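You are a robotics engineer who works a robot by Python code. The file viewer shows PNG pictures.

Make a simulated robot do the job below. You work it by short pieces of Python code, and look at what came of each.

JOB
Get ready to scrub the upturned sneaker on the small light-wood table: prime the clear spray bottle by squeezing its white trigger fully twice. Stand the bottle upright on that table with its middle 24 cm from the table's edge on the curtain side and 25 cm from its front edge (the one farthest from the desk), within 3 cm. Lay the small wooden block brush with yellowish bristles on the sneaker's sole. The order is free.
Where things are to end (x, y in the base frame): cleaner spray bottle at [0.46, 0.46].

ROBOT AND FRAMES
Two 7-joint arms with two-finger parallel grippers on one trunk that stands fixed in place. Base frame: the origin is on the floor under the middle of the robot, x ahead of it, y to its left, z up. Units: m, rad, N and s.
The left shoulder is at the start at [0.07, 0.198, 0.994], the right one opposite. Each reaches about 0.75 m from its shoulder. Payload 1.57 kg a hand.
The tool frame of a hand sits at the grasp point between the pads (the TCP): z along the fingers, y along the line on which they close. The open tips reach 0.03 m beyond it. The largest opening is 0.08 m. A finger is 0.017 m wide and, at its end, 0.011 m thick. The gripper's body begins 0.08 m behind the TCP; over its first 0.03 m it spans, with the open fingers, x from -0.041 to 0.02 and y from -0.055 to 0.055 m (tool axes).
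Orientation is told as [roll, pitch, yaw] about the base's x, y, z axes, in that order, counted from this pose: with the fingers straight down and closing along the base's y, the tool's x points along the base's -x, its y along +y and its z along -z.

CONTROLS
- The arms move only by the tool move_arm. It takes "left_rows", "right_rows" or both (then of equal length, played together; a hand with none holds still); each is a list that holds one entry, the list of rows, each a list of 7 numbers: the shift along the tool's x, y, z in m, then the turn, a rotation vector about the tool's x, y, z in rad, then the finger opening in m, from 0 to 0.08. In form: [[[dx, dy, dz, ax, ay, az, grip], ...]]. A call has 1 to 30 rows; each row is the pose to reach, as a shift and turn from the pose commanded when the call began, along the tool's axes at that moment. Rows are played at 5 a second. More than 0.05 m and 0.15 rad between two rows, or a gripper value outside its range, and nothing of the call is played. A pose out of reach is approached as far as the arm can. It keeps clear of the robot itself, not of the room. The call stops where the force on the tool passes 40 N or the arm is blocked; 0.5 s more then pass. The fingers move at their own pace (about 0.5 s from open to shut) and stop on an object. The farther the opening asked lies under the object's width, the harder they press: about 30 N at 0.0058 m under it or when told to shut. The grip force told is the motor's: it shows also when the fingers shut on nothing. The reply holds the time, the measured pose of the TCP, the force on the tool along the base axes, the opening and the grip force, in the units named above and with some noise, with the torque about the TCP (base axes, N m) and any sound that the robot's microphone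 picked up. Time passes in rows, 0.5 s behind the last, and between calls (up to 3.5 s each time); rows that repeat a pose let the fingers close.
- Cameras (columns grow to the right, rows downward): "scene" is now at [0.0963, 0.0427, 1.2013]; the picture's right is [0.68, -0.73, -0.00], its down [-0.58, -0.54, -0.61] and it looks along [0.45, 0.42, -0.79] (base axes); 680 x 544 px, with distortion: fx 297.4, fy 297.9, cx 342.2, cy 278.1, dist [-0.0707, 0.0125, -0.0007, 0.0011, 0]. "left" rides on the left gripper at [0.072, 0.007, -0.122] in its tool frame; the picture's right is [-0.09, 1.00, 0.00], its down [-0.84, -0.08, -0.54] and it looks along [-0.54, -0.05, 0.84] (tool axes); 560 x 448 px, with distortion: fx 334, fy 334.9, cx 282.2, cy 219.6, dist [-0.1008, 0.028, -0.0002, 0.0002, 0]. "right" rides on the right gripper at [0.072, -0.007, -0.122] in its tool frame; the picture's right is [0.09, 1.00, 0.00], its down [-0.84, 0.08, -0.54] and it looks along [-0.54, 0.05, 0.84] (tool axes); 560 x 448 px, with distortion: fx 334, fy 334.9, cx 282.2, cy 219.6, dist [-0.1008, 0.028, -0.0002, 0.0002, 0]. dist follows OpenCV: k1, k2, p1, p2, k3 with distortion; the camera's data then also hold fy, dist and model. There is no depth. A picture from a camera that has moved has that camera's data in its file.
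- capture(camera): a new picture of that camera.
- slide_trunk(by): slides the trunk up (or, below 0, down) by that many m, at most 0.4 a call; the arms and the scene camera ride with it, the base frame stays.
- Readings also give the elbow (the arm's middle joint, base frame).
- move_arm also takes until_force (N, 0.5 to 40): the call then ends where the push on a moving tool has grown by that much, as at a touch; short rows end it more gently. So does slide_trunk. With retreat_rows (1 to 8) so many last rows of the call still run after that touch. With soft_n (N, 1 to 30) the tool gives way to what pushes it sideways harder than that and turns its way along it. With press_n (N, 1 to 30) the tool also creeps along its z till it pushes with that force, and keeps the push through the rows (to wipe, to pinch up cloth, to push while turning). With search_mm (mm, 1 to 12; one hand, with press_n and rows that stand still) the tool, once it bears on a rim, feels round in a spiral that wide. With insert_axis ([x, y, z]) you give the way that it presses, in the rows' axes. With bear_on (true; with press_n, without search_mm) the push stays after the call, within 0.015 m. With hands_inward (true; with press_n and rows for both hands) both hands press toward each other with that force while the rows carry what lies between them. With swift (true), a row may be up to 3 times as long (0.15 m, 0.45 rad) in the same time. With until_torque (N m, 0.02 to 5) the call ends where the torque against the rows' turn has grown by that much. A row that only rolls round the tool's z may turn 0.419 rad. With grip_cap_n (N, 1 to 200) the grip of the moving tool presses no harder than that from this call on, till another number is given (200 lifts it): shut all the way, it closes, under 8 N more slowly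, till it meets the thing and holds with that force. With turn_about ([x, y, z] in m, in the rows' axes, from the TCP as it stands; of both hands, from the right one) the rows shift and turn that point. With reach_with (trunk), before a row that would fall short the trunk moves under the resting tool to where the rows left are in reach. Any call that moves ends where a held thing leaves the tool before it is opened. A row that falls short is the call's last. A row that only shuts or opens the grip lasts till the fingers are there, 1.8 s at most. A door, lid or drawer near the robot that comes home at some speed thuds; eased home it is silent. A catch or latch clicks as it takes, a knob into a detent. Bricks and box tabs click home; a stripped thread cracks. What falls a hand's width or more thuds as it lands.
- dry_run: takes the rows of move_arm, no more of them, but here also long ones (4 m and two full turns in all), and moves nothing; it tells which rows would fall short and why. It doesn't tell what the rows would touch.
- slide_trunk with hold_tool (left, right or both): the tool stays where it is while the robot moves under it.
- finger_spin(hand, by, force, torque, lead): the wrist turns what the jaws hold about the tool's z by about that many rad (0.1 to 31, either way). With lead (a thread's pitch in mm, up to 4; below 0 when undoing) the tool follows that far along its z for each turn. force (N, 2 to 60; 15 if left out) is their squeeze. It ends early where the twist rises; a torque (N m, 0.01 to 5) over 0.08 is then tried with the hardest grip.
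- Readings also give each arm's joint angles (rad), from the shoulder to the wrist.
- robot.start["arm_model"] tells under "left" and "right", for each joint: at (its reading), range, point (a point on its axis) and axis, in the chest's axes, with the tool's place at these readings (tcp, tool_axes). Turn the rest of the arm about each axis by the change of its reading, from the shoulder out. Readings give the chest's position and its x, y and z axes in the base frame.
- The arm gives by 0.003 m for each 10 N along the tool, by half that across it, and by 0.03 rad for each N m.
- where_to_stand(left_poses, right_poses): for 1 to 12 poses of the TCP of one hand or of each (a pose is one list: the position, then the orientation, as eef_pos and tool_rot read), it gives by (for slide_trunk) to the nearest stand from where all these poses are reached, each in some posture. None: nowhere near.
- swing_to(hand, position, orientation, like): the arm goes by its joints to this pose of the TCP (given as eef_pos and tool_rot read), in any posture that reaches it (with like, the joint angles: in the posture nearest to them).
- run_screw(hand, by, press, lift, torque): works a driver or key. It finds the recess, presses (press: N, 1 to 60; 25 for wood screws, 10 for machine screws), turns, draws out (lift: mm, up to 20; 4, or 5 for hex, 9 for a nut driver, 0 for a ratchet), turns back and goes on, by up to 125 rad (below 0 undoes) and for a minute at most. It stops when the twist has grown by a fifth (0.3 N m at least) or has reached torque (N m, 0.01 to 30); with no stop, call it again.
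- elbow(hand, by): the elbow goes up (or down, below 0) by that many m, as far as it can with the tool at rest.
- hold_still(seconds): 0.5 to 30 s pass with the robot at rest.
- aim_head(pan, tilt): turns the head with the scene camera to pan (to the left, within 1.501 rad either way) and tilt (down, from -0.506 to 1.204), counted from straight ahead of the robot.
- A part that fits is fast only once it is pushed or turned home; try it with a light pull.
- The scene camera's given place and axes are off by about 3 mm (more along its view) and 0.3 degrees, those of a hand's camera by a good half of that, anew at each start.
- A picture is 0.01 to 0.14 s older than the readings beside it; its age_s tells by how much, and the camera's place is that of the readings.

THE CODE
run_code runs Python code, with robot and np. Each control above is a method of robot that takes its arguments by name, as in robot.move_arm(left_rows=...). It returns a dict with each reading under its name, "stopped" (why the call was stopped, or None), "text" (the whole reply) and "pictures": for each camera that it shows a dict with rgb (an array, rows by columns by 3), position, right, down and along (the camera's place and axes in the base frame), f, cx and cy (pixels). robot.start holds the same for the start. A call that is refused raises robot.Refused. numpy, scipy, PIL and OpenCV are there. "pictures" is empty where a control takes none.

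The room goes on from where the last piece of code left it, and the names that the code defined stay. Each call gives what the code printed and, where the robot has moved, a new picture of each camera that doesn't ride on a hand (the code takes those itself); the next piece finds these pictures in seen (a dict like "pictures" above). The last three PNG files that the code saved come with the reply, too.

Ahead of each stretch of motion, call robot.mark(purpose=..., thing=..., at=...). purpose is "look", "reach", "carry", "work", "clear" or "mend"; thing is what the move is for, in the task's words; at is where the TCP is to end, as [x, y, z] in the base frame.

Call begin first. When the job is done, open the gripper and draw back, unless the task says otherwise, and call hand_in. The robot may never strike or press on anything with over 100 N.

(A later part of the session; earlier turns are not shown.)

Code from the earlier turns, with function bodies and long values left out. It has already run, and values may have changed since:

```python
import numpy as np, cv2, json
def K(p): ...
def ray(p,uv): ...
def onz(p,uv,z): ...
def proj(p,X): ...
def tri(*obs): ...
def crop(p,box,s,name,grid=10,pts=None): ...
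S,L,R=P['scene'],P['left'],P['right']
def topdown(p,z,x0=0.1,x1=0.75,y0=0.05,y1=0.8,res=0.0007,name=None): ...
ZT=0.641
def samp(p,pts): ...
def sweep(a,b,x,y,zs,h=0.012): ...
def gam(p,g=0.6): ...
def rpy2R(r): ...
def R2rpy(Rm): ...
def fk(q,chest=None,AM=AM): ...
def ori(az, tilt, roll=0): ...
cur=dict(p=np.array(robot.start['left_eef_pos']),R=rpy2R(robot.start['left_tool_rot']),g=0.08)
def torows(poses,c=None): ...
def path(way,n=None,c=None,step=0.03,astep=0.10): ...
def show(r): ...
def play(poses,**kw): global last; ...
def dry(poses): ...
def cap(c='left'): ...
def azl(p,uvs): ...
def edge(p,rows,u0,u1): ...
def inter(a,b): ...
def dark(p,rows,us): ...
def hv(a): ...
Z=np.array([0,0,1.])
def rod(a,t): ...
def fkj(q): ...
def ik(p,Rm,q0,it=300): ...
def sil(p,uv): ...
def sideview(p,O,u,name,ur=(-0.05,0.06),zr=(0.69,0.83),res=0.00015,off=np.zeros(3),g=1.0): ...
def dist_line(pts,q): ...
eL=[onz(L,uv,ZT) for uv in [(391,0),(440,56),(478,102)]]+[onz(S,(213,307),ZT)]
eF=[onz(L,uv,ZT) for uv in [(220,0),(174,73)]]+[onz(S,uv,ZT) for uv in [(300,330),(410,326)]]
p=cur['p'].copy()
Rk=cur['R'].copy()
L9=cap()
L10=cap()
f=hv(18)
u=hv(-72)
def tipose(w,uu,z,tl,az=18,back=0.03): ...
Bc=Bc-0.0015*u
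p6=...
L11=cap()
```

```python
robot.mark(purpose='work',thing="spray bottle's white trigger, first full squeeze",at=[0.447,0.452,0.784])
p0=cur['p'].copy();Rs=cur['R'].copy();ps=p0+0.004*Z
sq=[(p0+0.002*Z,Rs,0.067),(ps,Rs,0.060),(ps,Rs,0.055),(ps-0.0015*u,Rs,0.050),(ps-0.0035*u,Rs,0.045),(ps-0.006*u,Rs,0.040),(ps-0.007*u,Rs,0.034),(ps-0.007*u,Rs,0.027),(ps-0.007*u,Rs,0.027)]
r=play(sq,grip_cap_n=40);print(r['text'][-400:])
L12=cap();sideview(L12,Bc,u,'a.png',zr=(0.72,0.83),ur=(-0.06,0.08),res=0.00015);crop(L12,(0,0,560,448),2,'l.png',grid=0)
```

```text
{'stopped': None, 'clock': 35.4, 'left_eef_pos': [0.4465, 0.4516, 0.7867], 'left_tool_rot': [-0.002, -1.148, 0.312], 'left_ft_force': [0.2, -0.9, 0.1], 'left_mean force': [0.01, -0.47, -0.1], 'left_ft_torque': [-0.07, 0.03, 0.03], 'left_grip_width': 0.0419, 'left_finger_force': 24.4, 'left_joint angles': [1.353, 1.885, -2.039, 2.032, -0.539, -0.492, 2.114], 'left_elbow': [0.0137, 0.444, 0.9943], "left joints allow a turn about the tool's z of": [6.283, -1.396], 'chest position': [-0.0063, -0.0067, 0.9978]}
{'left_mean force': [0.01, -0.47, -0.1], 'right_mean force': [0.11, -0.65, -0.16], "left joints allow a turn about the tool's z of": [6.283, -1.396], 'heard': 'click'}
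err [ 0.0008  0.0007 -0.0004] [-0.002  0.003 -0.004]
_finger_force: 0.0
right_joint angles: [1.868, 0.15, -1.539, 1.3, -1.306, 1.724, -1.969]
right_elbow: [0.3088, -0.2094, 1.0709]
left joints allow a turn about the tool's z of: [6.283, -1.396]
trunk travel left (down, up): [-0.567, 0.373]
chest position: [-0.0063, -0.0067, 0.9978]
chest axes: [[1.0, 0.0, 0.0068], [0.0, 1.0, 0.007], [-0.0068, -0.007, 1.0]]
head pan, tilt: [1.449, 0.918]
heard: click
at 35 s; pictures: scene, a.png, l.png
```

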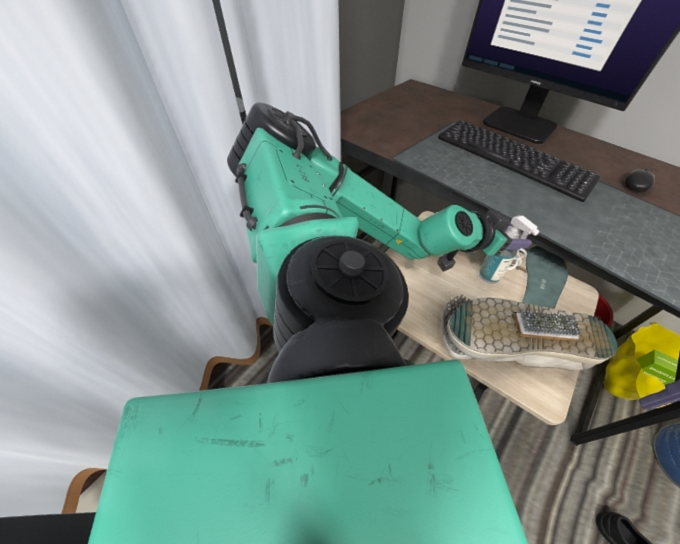

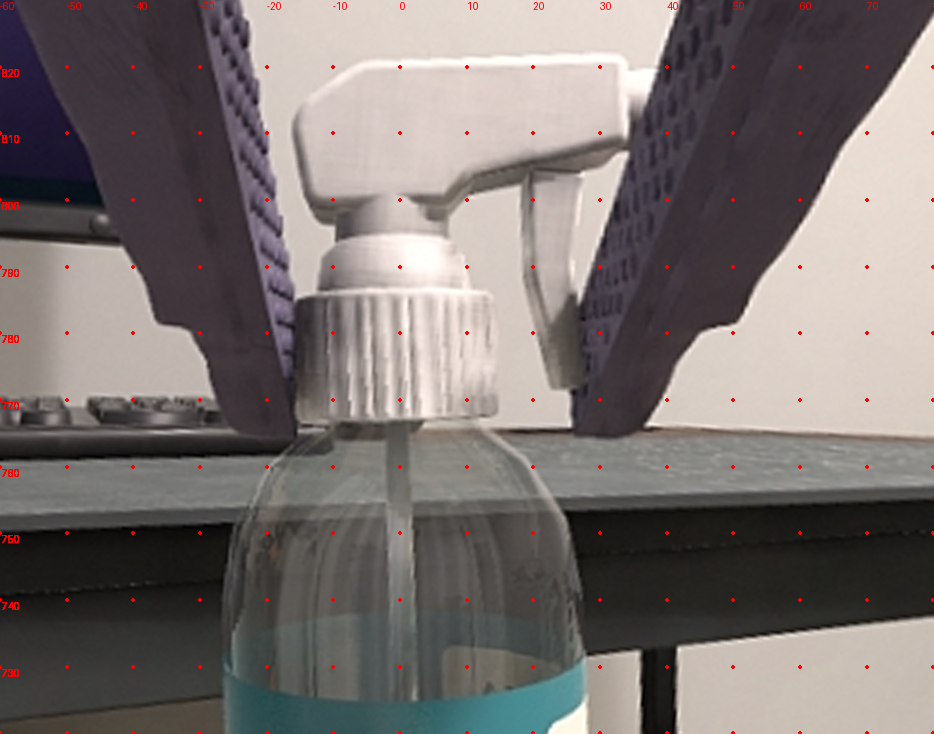

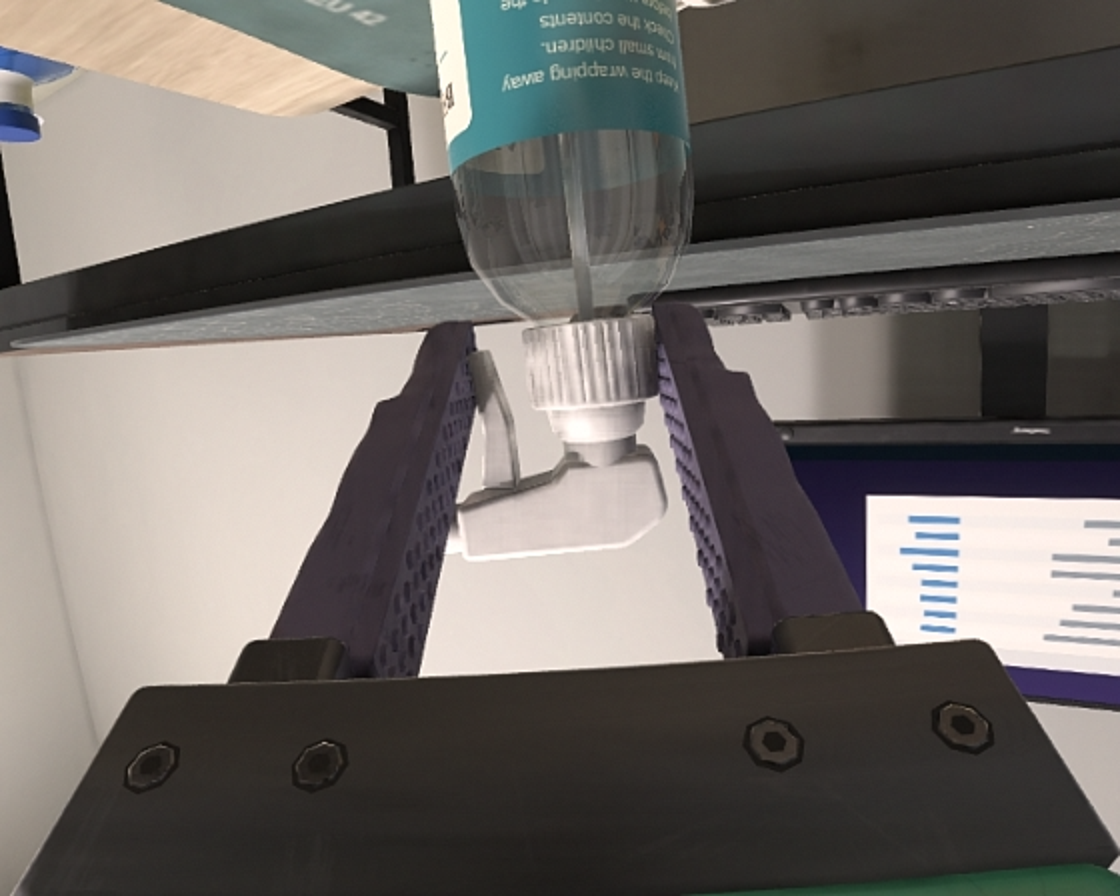

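```python
r=robot.capture(camera='scene');S12=r['pictures']['scene'];print({k:v for k,v in r.items() if k.startswith('left') or k=='clock'})
crop(S12,(430,200,630,390),6,'a.png',grid=0)
```

```text
{}
at 35 s; pictures: a.png
```

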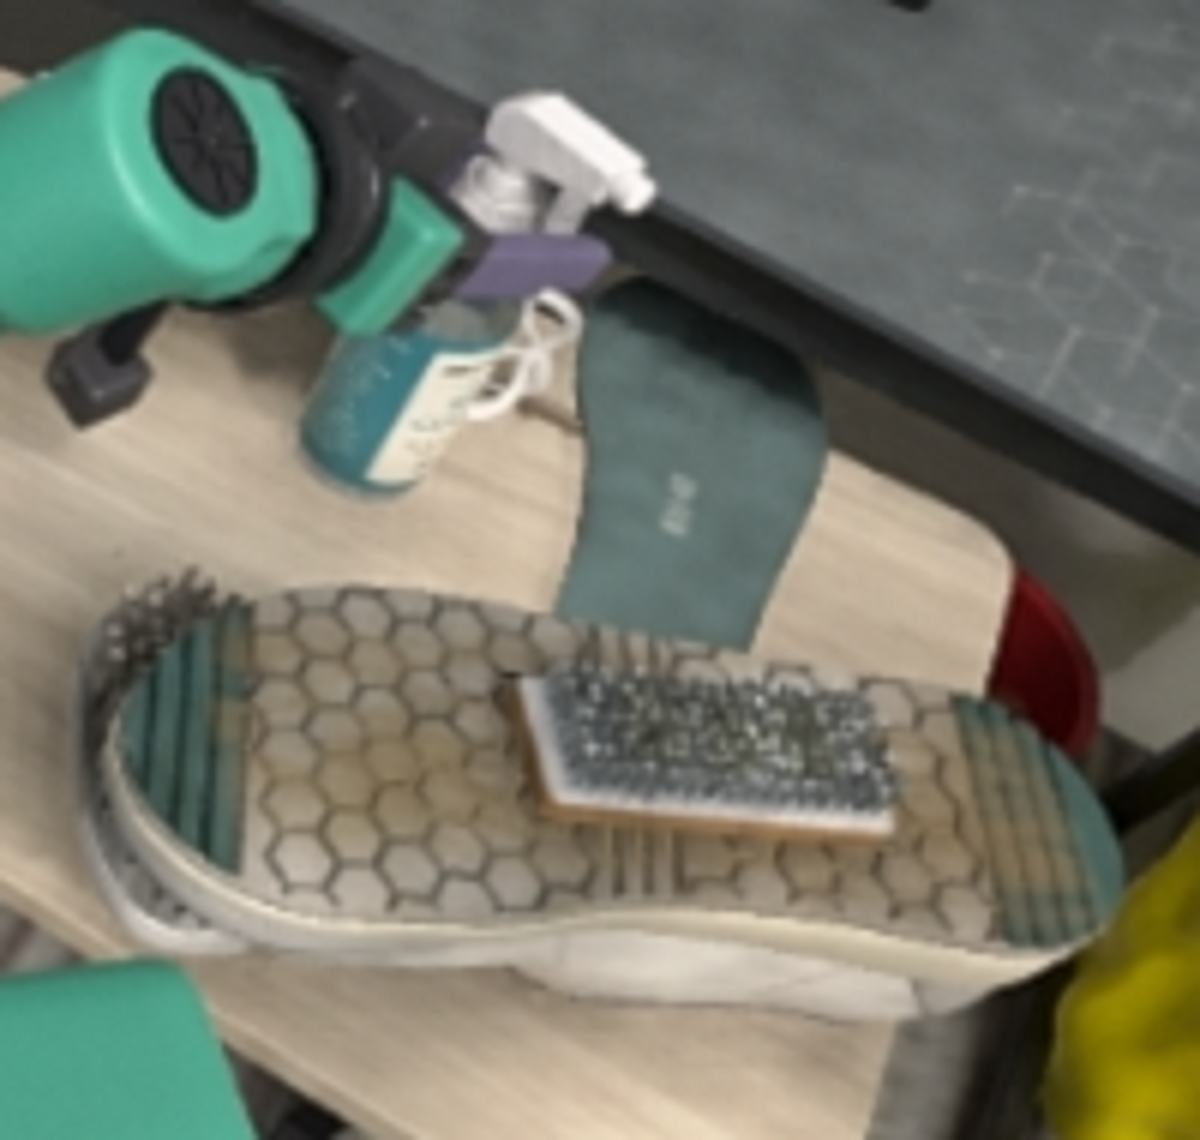

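```python
r=play([(cur['p'],Rs,0.0)])
```

```text
{'stopped': None, 'clock': 35.8, 'left_eef_pos': [0.4465, 0.4516, 0.7867], 'left_tool_rot': [-0.002, -1.148, 0.312], 'left_ft_force': [-0.5, -1.0, 0.7], 'left_mean force': [0.13, -0.74, 0.66], 'left_ft_torque': [-0.01, 0.02, 0.0], 'left_grip_width': 0.0419, 'left_finger_force': 24.8, 'left_joint angles': [1.353, 1.885, -2.039, 2.032, -0.539, -0.494, 2.114], 'left_elbow': [0.0137, 0.444, 0.9943], "left joints allow a turn about the tool's z of": [6.283, -1.396], 'chest position': [-0.0064, -0.0067, 0.9978]}
{'left_mean force': [0.13, -0.74, 0.66], 'right_mean force': [-0.17, 0.25, 0.08], "left joints allow a turn about the tool's z of": [6.283, -1.396]}
err [ 0.0008  0.0007 -0.0004] [-0.002  0.003 -0.004]
at 36 s; pictures: scene
```

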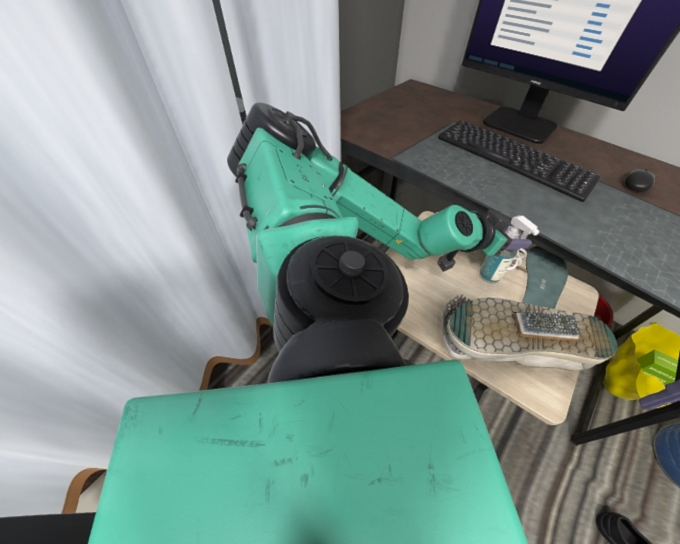

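```python
ps=ps-0.001*Z
r=play([(ps-0.006*u,Rs,0.044),(ps-0.0035*u,Rs,0.049),(ps-0.001*u,Rs,0.055),(ps,Rs,0.062)])
L13=cap();sideview(L13,Bc,u,'a.png',zr=(0.72,0.83),ur=(-0.06,0.08),res=0.00015)
```

```text
{'stopped': None, 'clock': 36.9, 'left_eef_pos': [0.4478, 0.4442, 0.7846], 'left_tool_rot': [0.003, -1.151, 0.308], 'left_ft_force': [0.4, 0.2, 0.0], 'left_ft_torque': [0.01, 0.01, 0.0], 'left_grip_width': 0.0621, 'left_finger_force': 0.1, 'left_joint angles': [1.346, 1.873, -2.039, 2.044, -0.531, -0.518, 2.108], 'left_elbow': [0.0191, 0.4449, 0.9935], "left joints allow a turn about the tool's z of": [6.283, -1.396], 'chest position': [-0.0063, -0.0066, 0.9978]}
{"left joints allow a turn about the tool's z of": [6.283, -1.396]}
err [-0.     -0.     -0.0015] [ 0.001  0.001 -0.003]
at 37 s; pictures: scene, a.png
```

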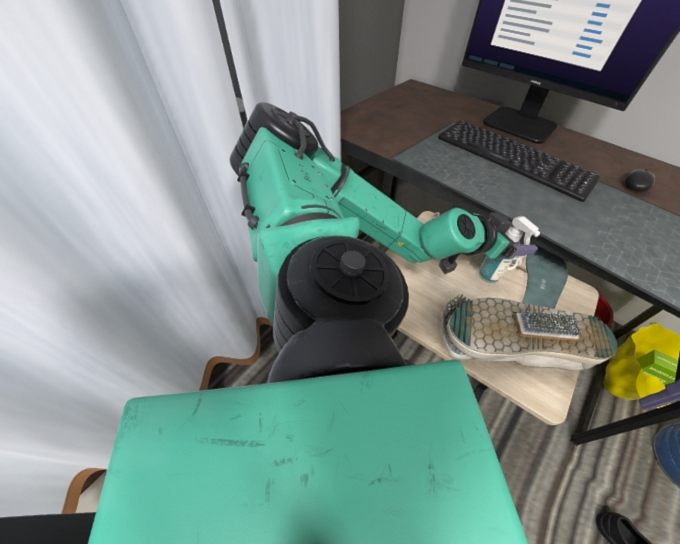

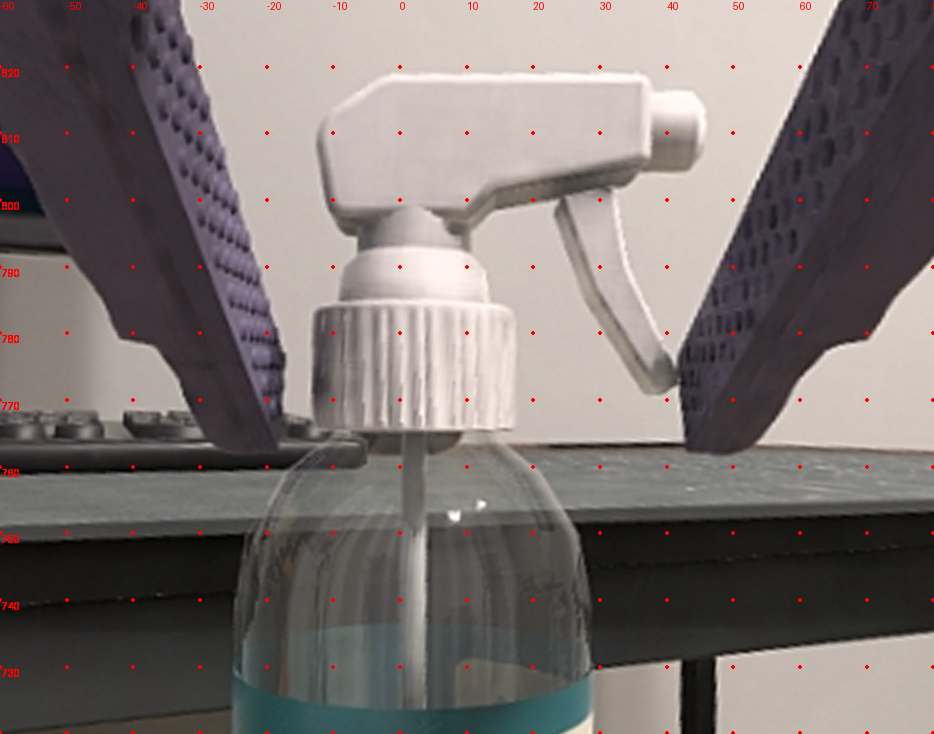

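```python
robot.mark(purpose='work',thing="spray bottle's white trigger, second full squeeze",at=[0.447,0.449,0.785])
pq=ps+0.002*u
r=play([(pq,Rs,0.056),(pq-0.0015*u,Rs,0.050),(pq-0.0035*u,Rs,0.045),(pq-0.0055*u,Rs,0.040),(pq-0.006*u,Rs,0.034),(pq-0.006*u,Rs,0.027),(pq-0.006*u,Rs,0.027)])
L14=cap();sideview(L14,Bc,u,'a.png',zr=(0.72,0.83),ur=(-0.06,0.08),res=0.00015)
```

```text
{'stopped': None, 'clock': 38.7, 'left_eef_pos': [0.4468, 0.4487, 0.785], 'left_tool_rot': [-0.013, -1.15, 0.323], 'left_ft_force': [0.4, -1.0, -0.2], 'left_mean force': [0.28, -1.19, 0.21], 'left_ft_torque': [-0.07, -0.05, -0.03], 'left_grip_width': 0.0408, 'left_finger_force': 29.3, 'left_joint angles': [1.353, 1.876, -2.042, 2.032, -0.543, -0.503, 2.126], 'left_elbow': [0.0182, 0.4426, 0.9907], "left joints allow a turn about the tool's z of": [6.283, -1.396], 'chest position': [-0.0063, -0.0067, 0.9978]}
{'left_mean force': [0.28, -1.19, 0.21], 'right_mean force': [0.06, 0.07, 0.65], "left joints allow a turn about the tool's z of": [6.283, -1.396], 'heard': 'click'}
err [ 0.0002  0.0007 -0.0011] [-0.006  0.    -0.003]
at 39 s; pictures: scene, a.png
```

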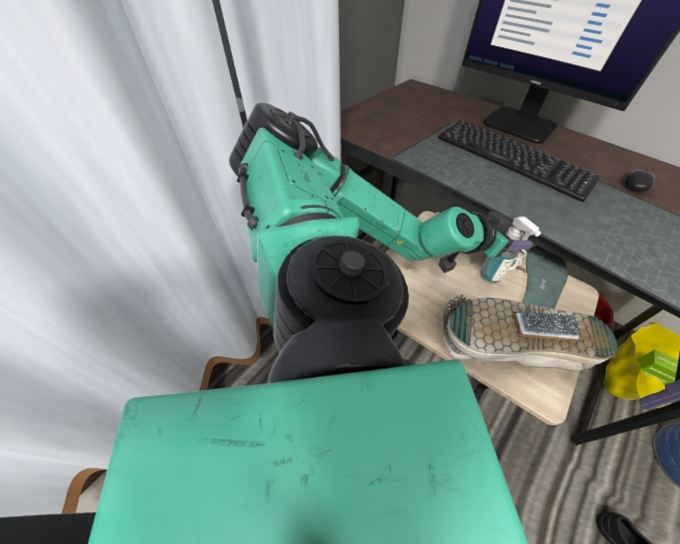

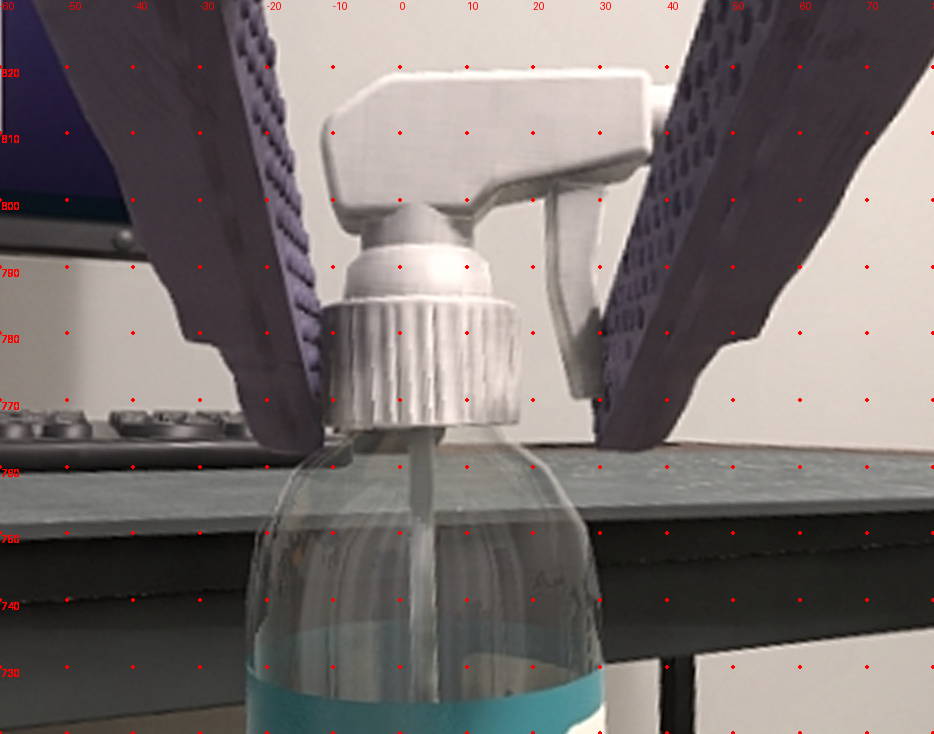

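```python
end=pq-0.085*f+0.065*Z
robot.mark(purpose='clear',thing='clear spray bottle',at=[*map(float,end.round(3))])
rel=[(pq-0.0055*u,Rs,0.044),(pq-0.0035*u,Rs,0.049),(pq-0.001*u,Rs,0.055),(pq,Rs,0.064),(pq,Rs,0.078),(pq-0.003*Rs[:,2],Rs,0.08)]
c2=dict(p=rel[-1][0],R=Rs,g=0.08)
p7=rel+path([(pq-0.05*Rs[:,2],ori(18,65),0.08),(end,ori(18,52),0.08)],c=c2,n=8)
t=robot.dry_run(left_rows=[torows(p7)])['text'];print(t)
if 'every row' in t:
    play(p7)
    L15=cap();S15=cap('scene');sideview(L15,Bc,u,'a.png',zr=(0.70,0.83),ur=(-0.06,0.08),res=0.0002);crop(S15,(380,190,630,430),5,'b.png')
```

```text
every row is in reach
{'stopped': None, 'clock': 43.0, 'left_eef_pos': [0.3688, 0.418, 0.8496], 'left_tool_rot': [-0.007, -0.907, 0.318], 'left_ft_force': [-0.6, 0.5, 0.8], 'left_ft_torque': [-0.01, -0.01, 0.02], 'left_grip_width': 0.0781, 'left_finger_force': 0.2, 'left_joint angles': [0.648, 2.402, -1.346, 2.475, -0.099, -0.333, 2.049], 'left_elbow': [-0.0232, 0.3872, 1.1321], "left joints allow a turn about the tool's z of": [5.76, -0.873], 'chest position': [-0.0078, -0.0058, 0.9979]}
{"left joints allow a turn about the tool's z of": [5.76, -0.873]}
err [ 0.0012  0.0019 -0.0015] [-0.004 -0.001 -0.002]
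at 43 s; pictures: scene, a.png, b.png
```

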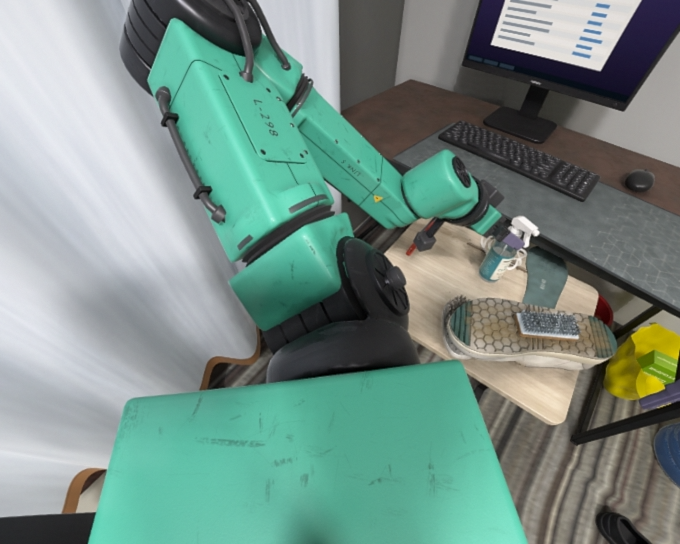

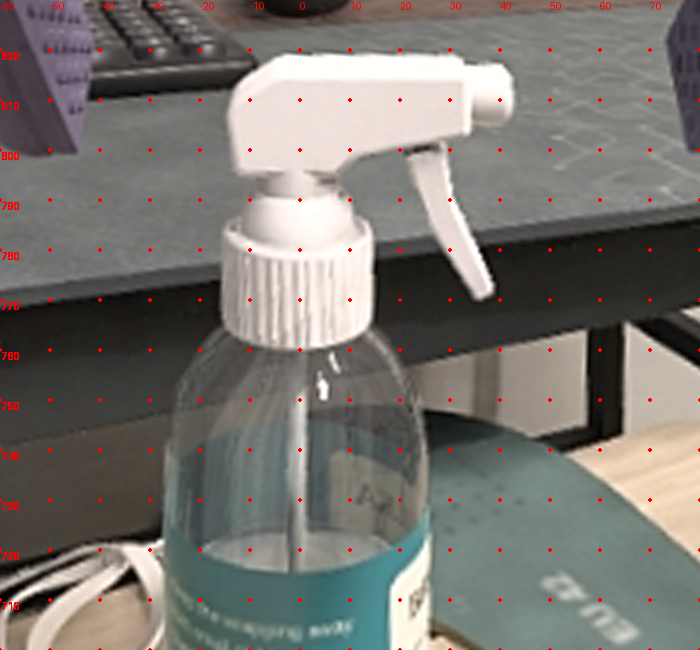

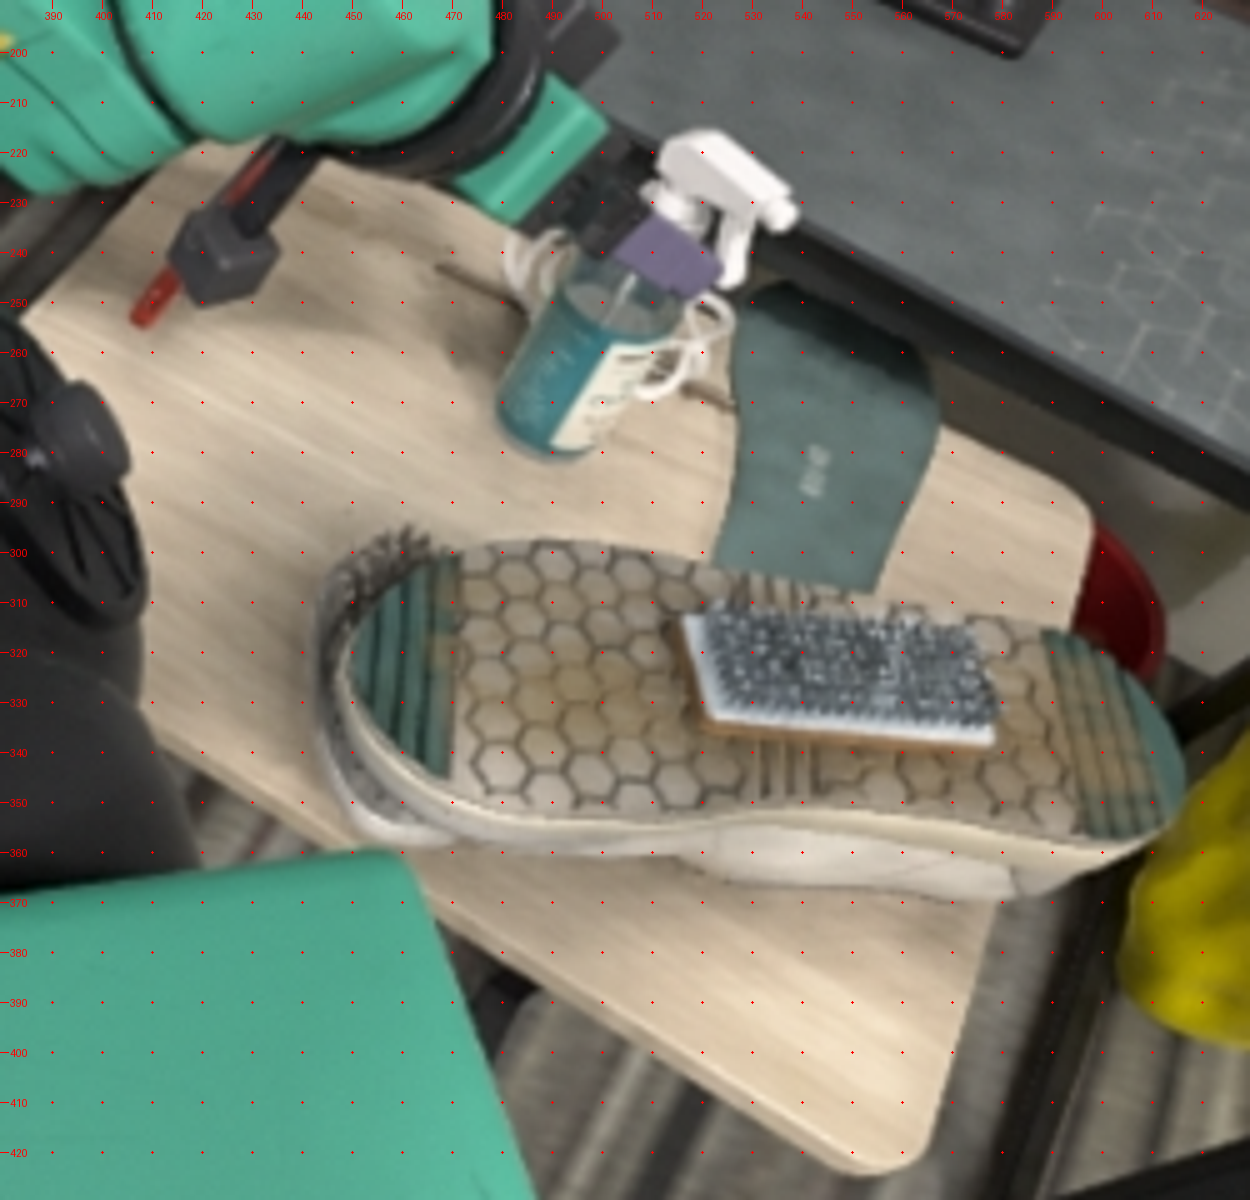

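```python
q=onz(S15,(491,270),ZT);print(q,dist_line(eL,q[:2])[0],dist_line(eF,q[:2])[0]);print(Bc,dist_line(eL,Bc[:2])[0],dist_line(eF,Bc[:2])[0])
crop(L15,(0,0,560,448),2,'l.png',grid=0)
```

```text
[0.47813007 0.4791111  0.641     ] 0.2425 0.2788
[0.45683647 0.46082658 0.        ] 0.2402 0.2509
at 43 s; pictures: l.png
```

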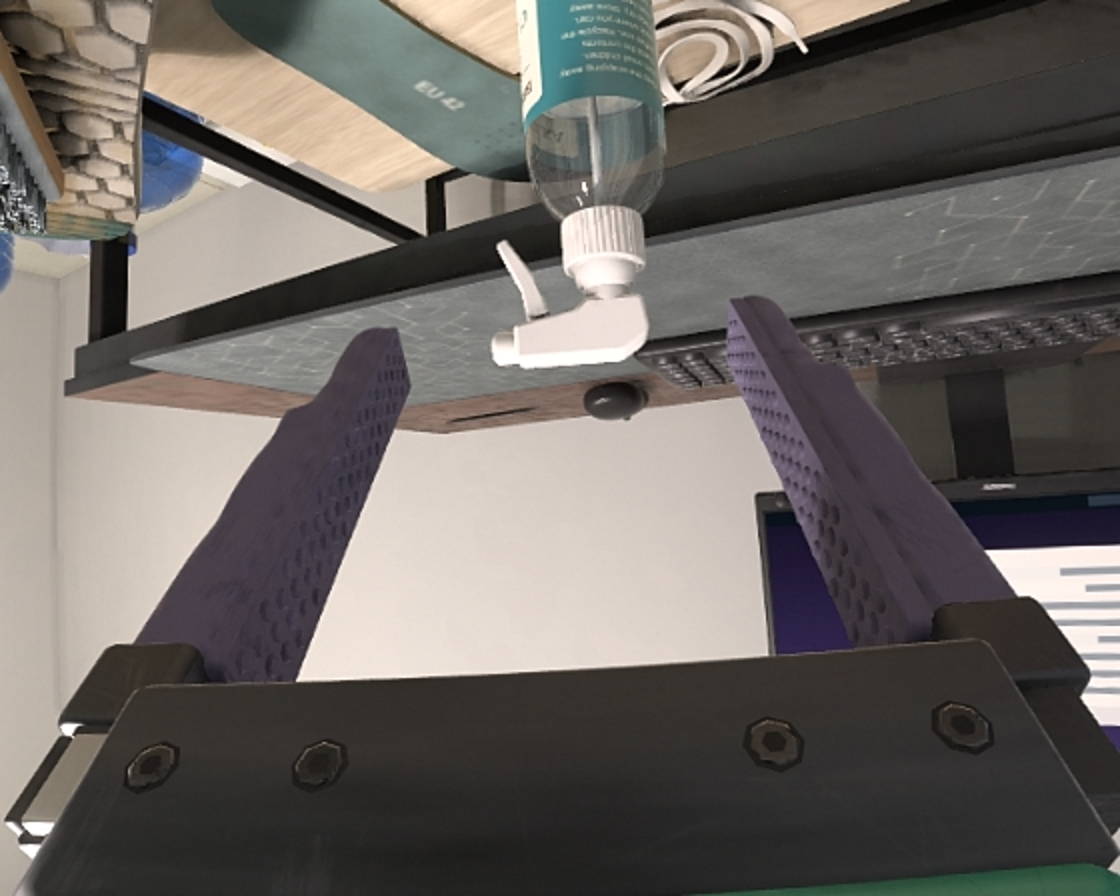

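```python
th=np.linspace(0,360,25)
pts=np.array([Bc+r_*hv(a)+z*Z for r_,z in [(0.026,0.641),(0.026,0.729),(0.015,0.767)] for a in th]+[Bc+0.044*u+0.812*Z,Bc+0.0405*u+0.773*Z])
crop(S15,(460,205,550,295),10,'a.png',pts=proj(S15,pts));crop(L15,(220,0,360,200),5,'l.png',pts=proj(L15,pts))
print(tri((S15,(537.5,233)),(L15,(246,174))),Bc+0.044*u)
print('EU42',onz(S15,(543,284),0.644),onz(S,(363,227),0.644),onz(L15,(219.5,48),0.644),onz(L,(292,244.5),0.644))
```

```text
(array([0.479 , 0.4254, 0.812 ]), [2.4, 6.1]) [0.47043322 0.4189801  0.        ]
EU42 [0.58730452 0.41989362 0.644     ] [0.58170189 0.41935226 0.644     ] [0.57361986 0.415695   0.644     ] [0.57804451 0.41630865 0.644     ]
at 43 s; pictures: a.png, l.png
```

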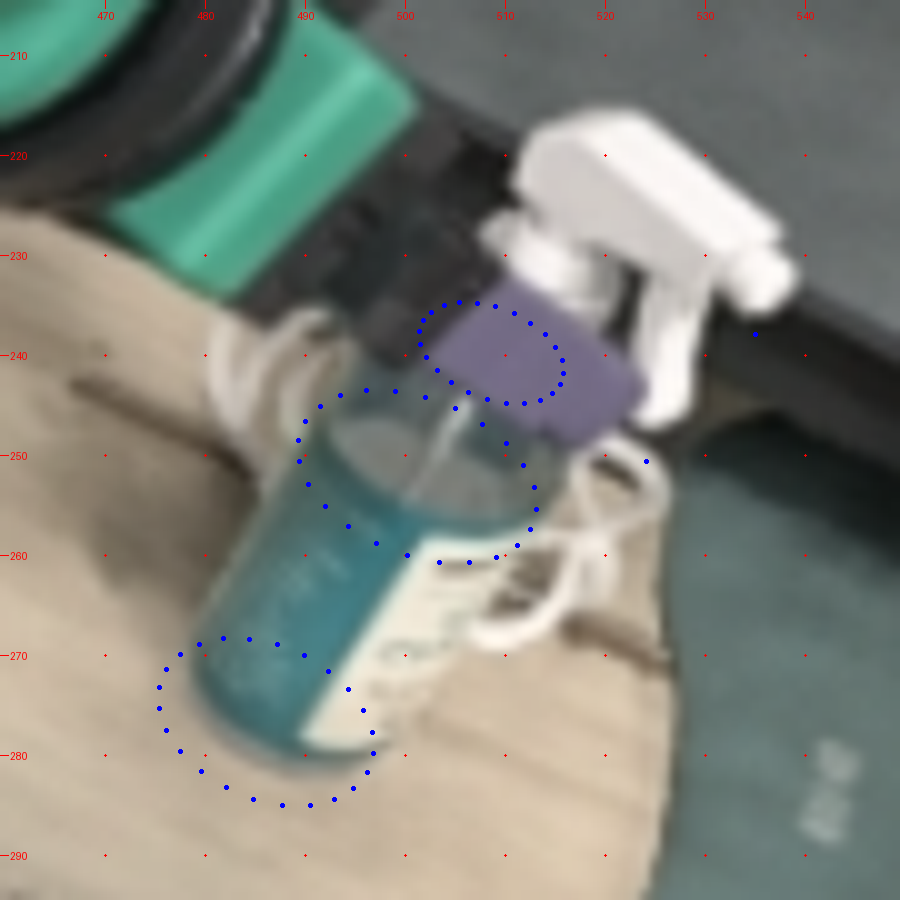

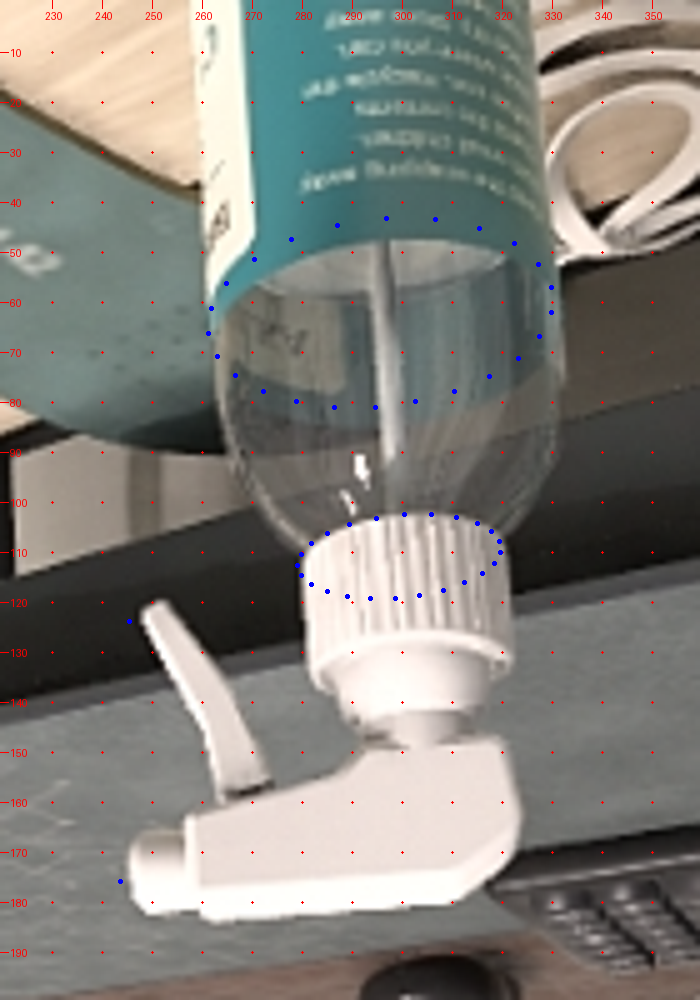

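Request:
hand_in()

```text
Handed in.
```

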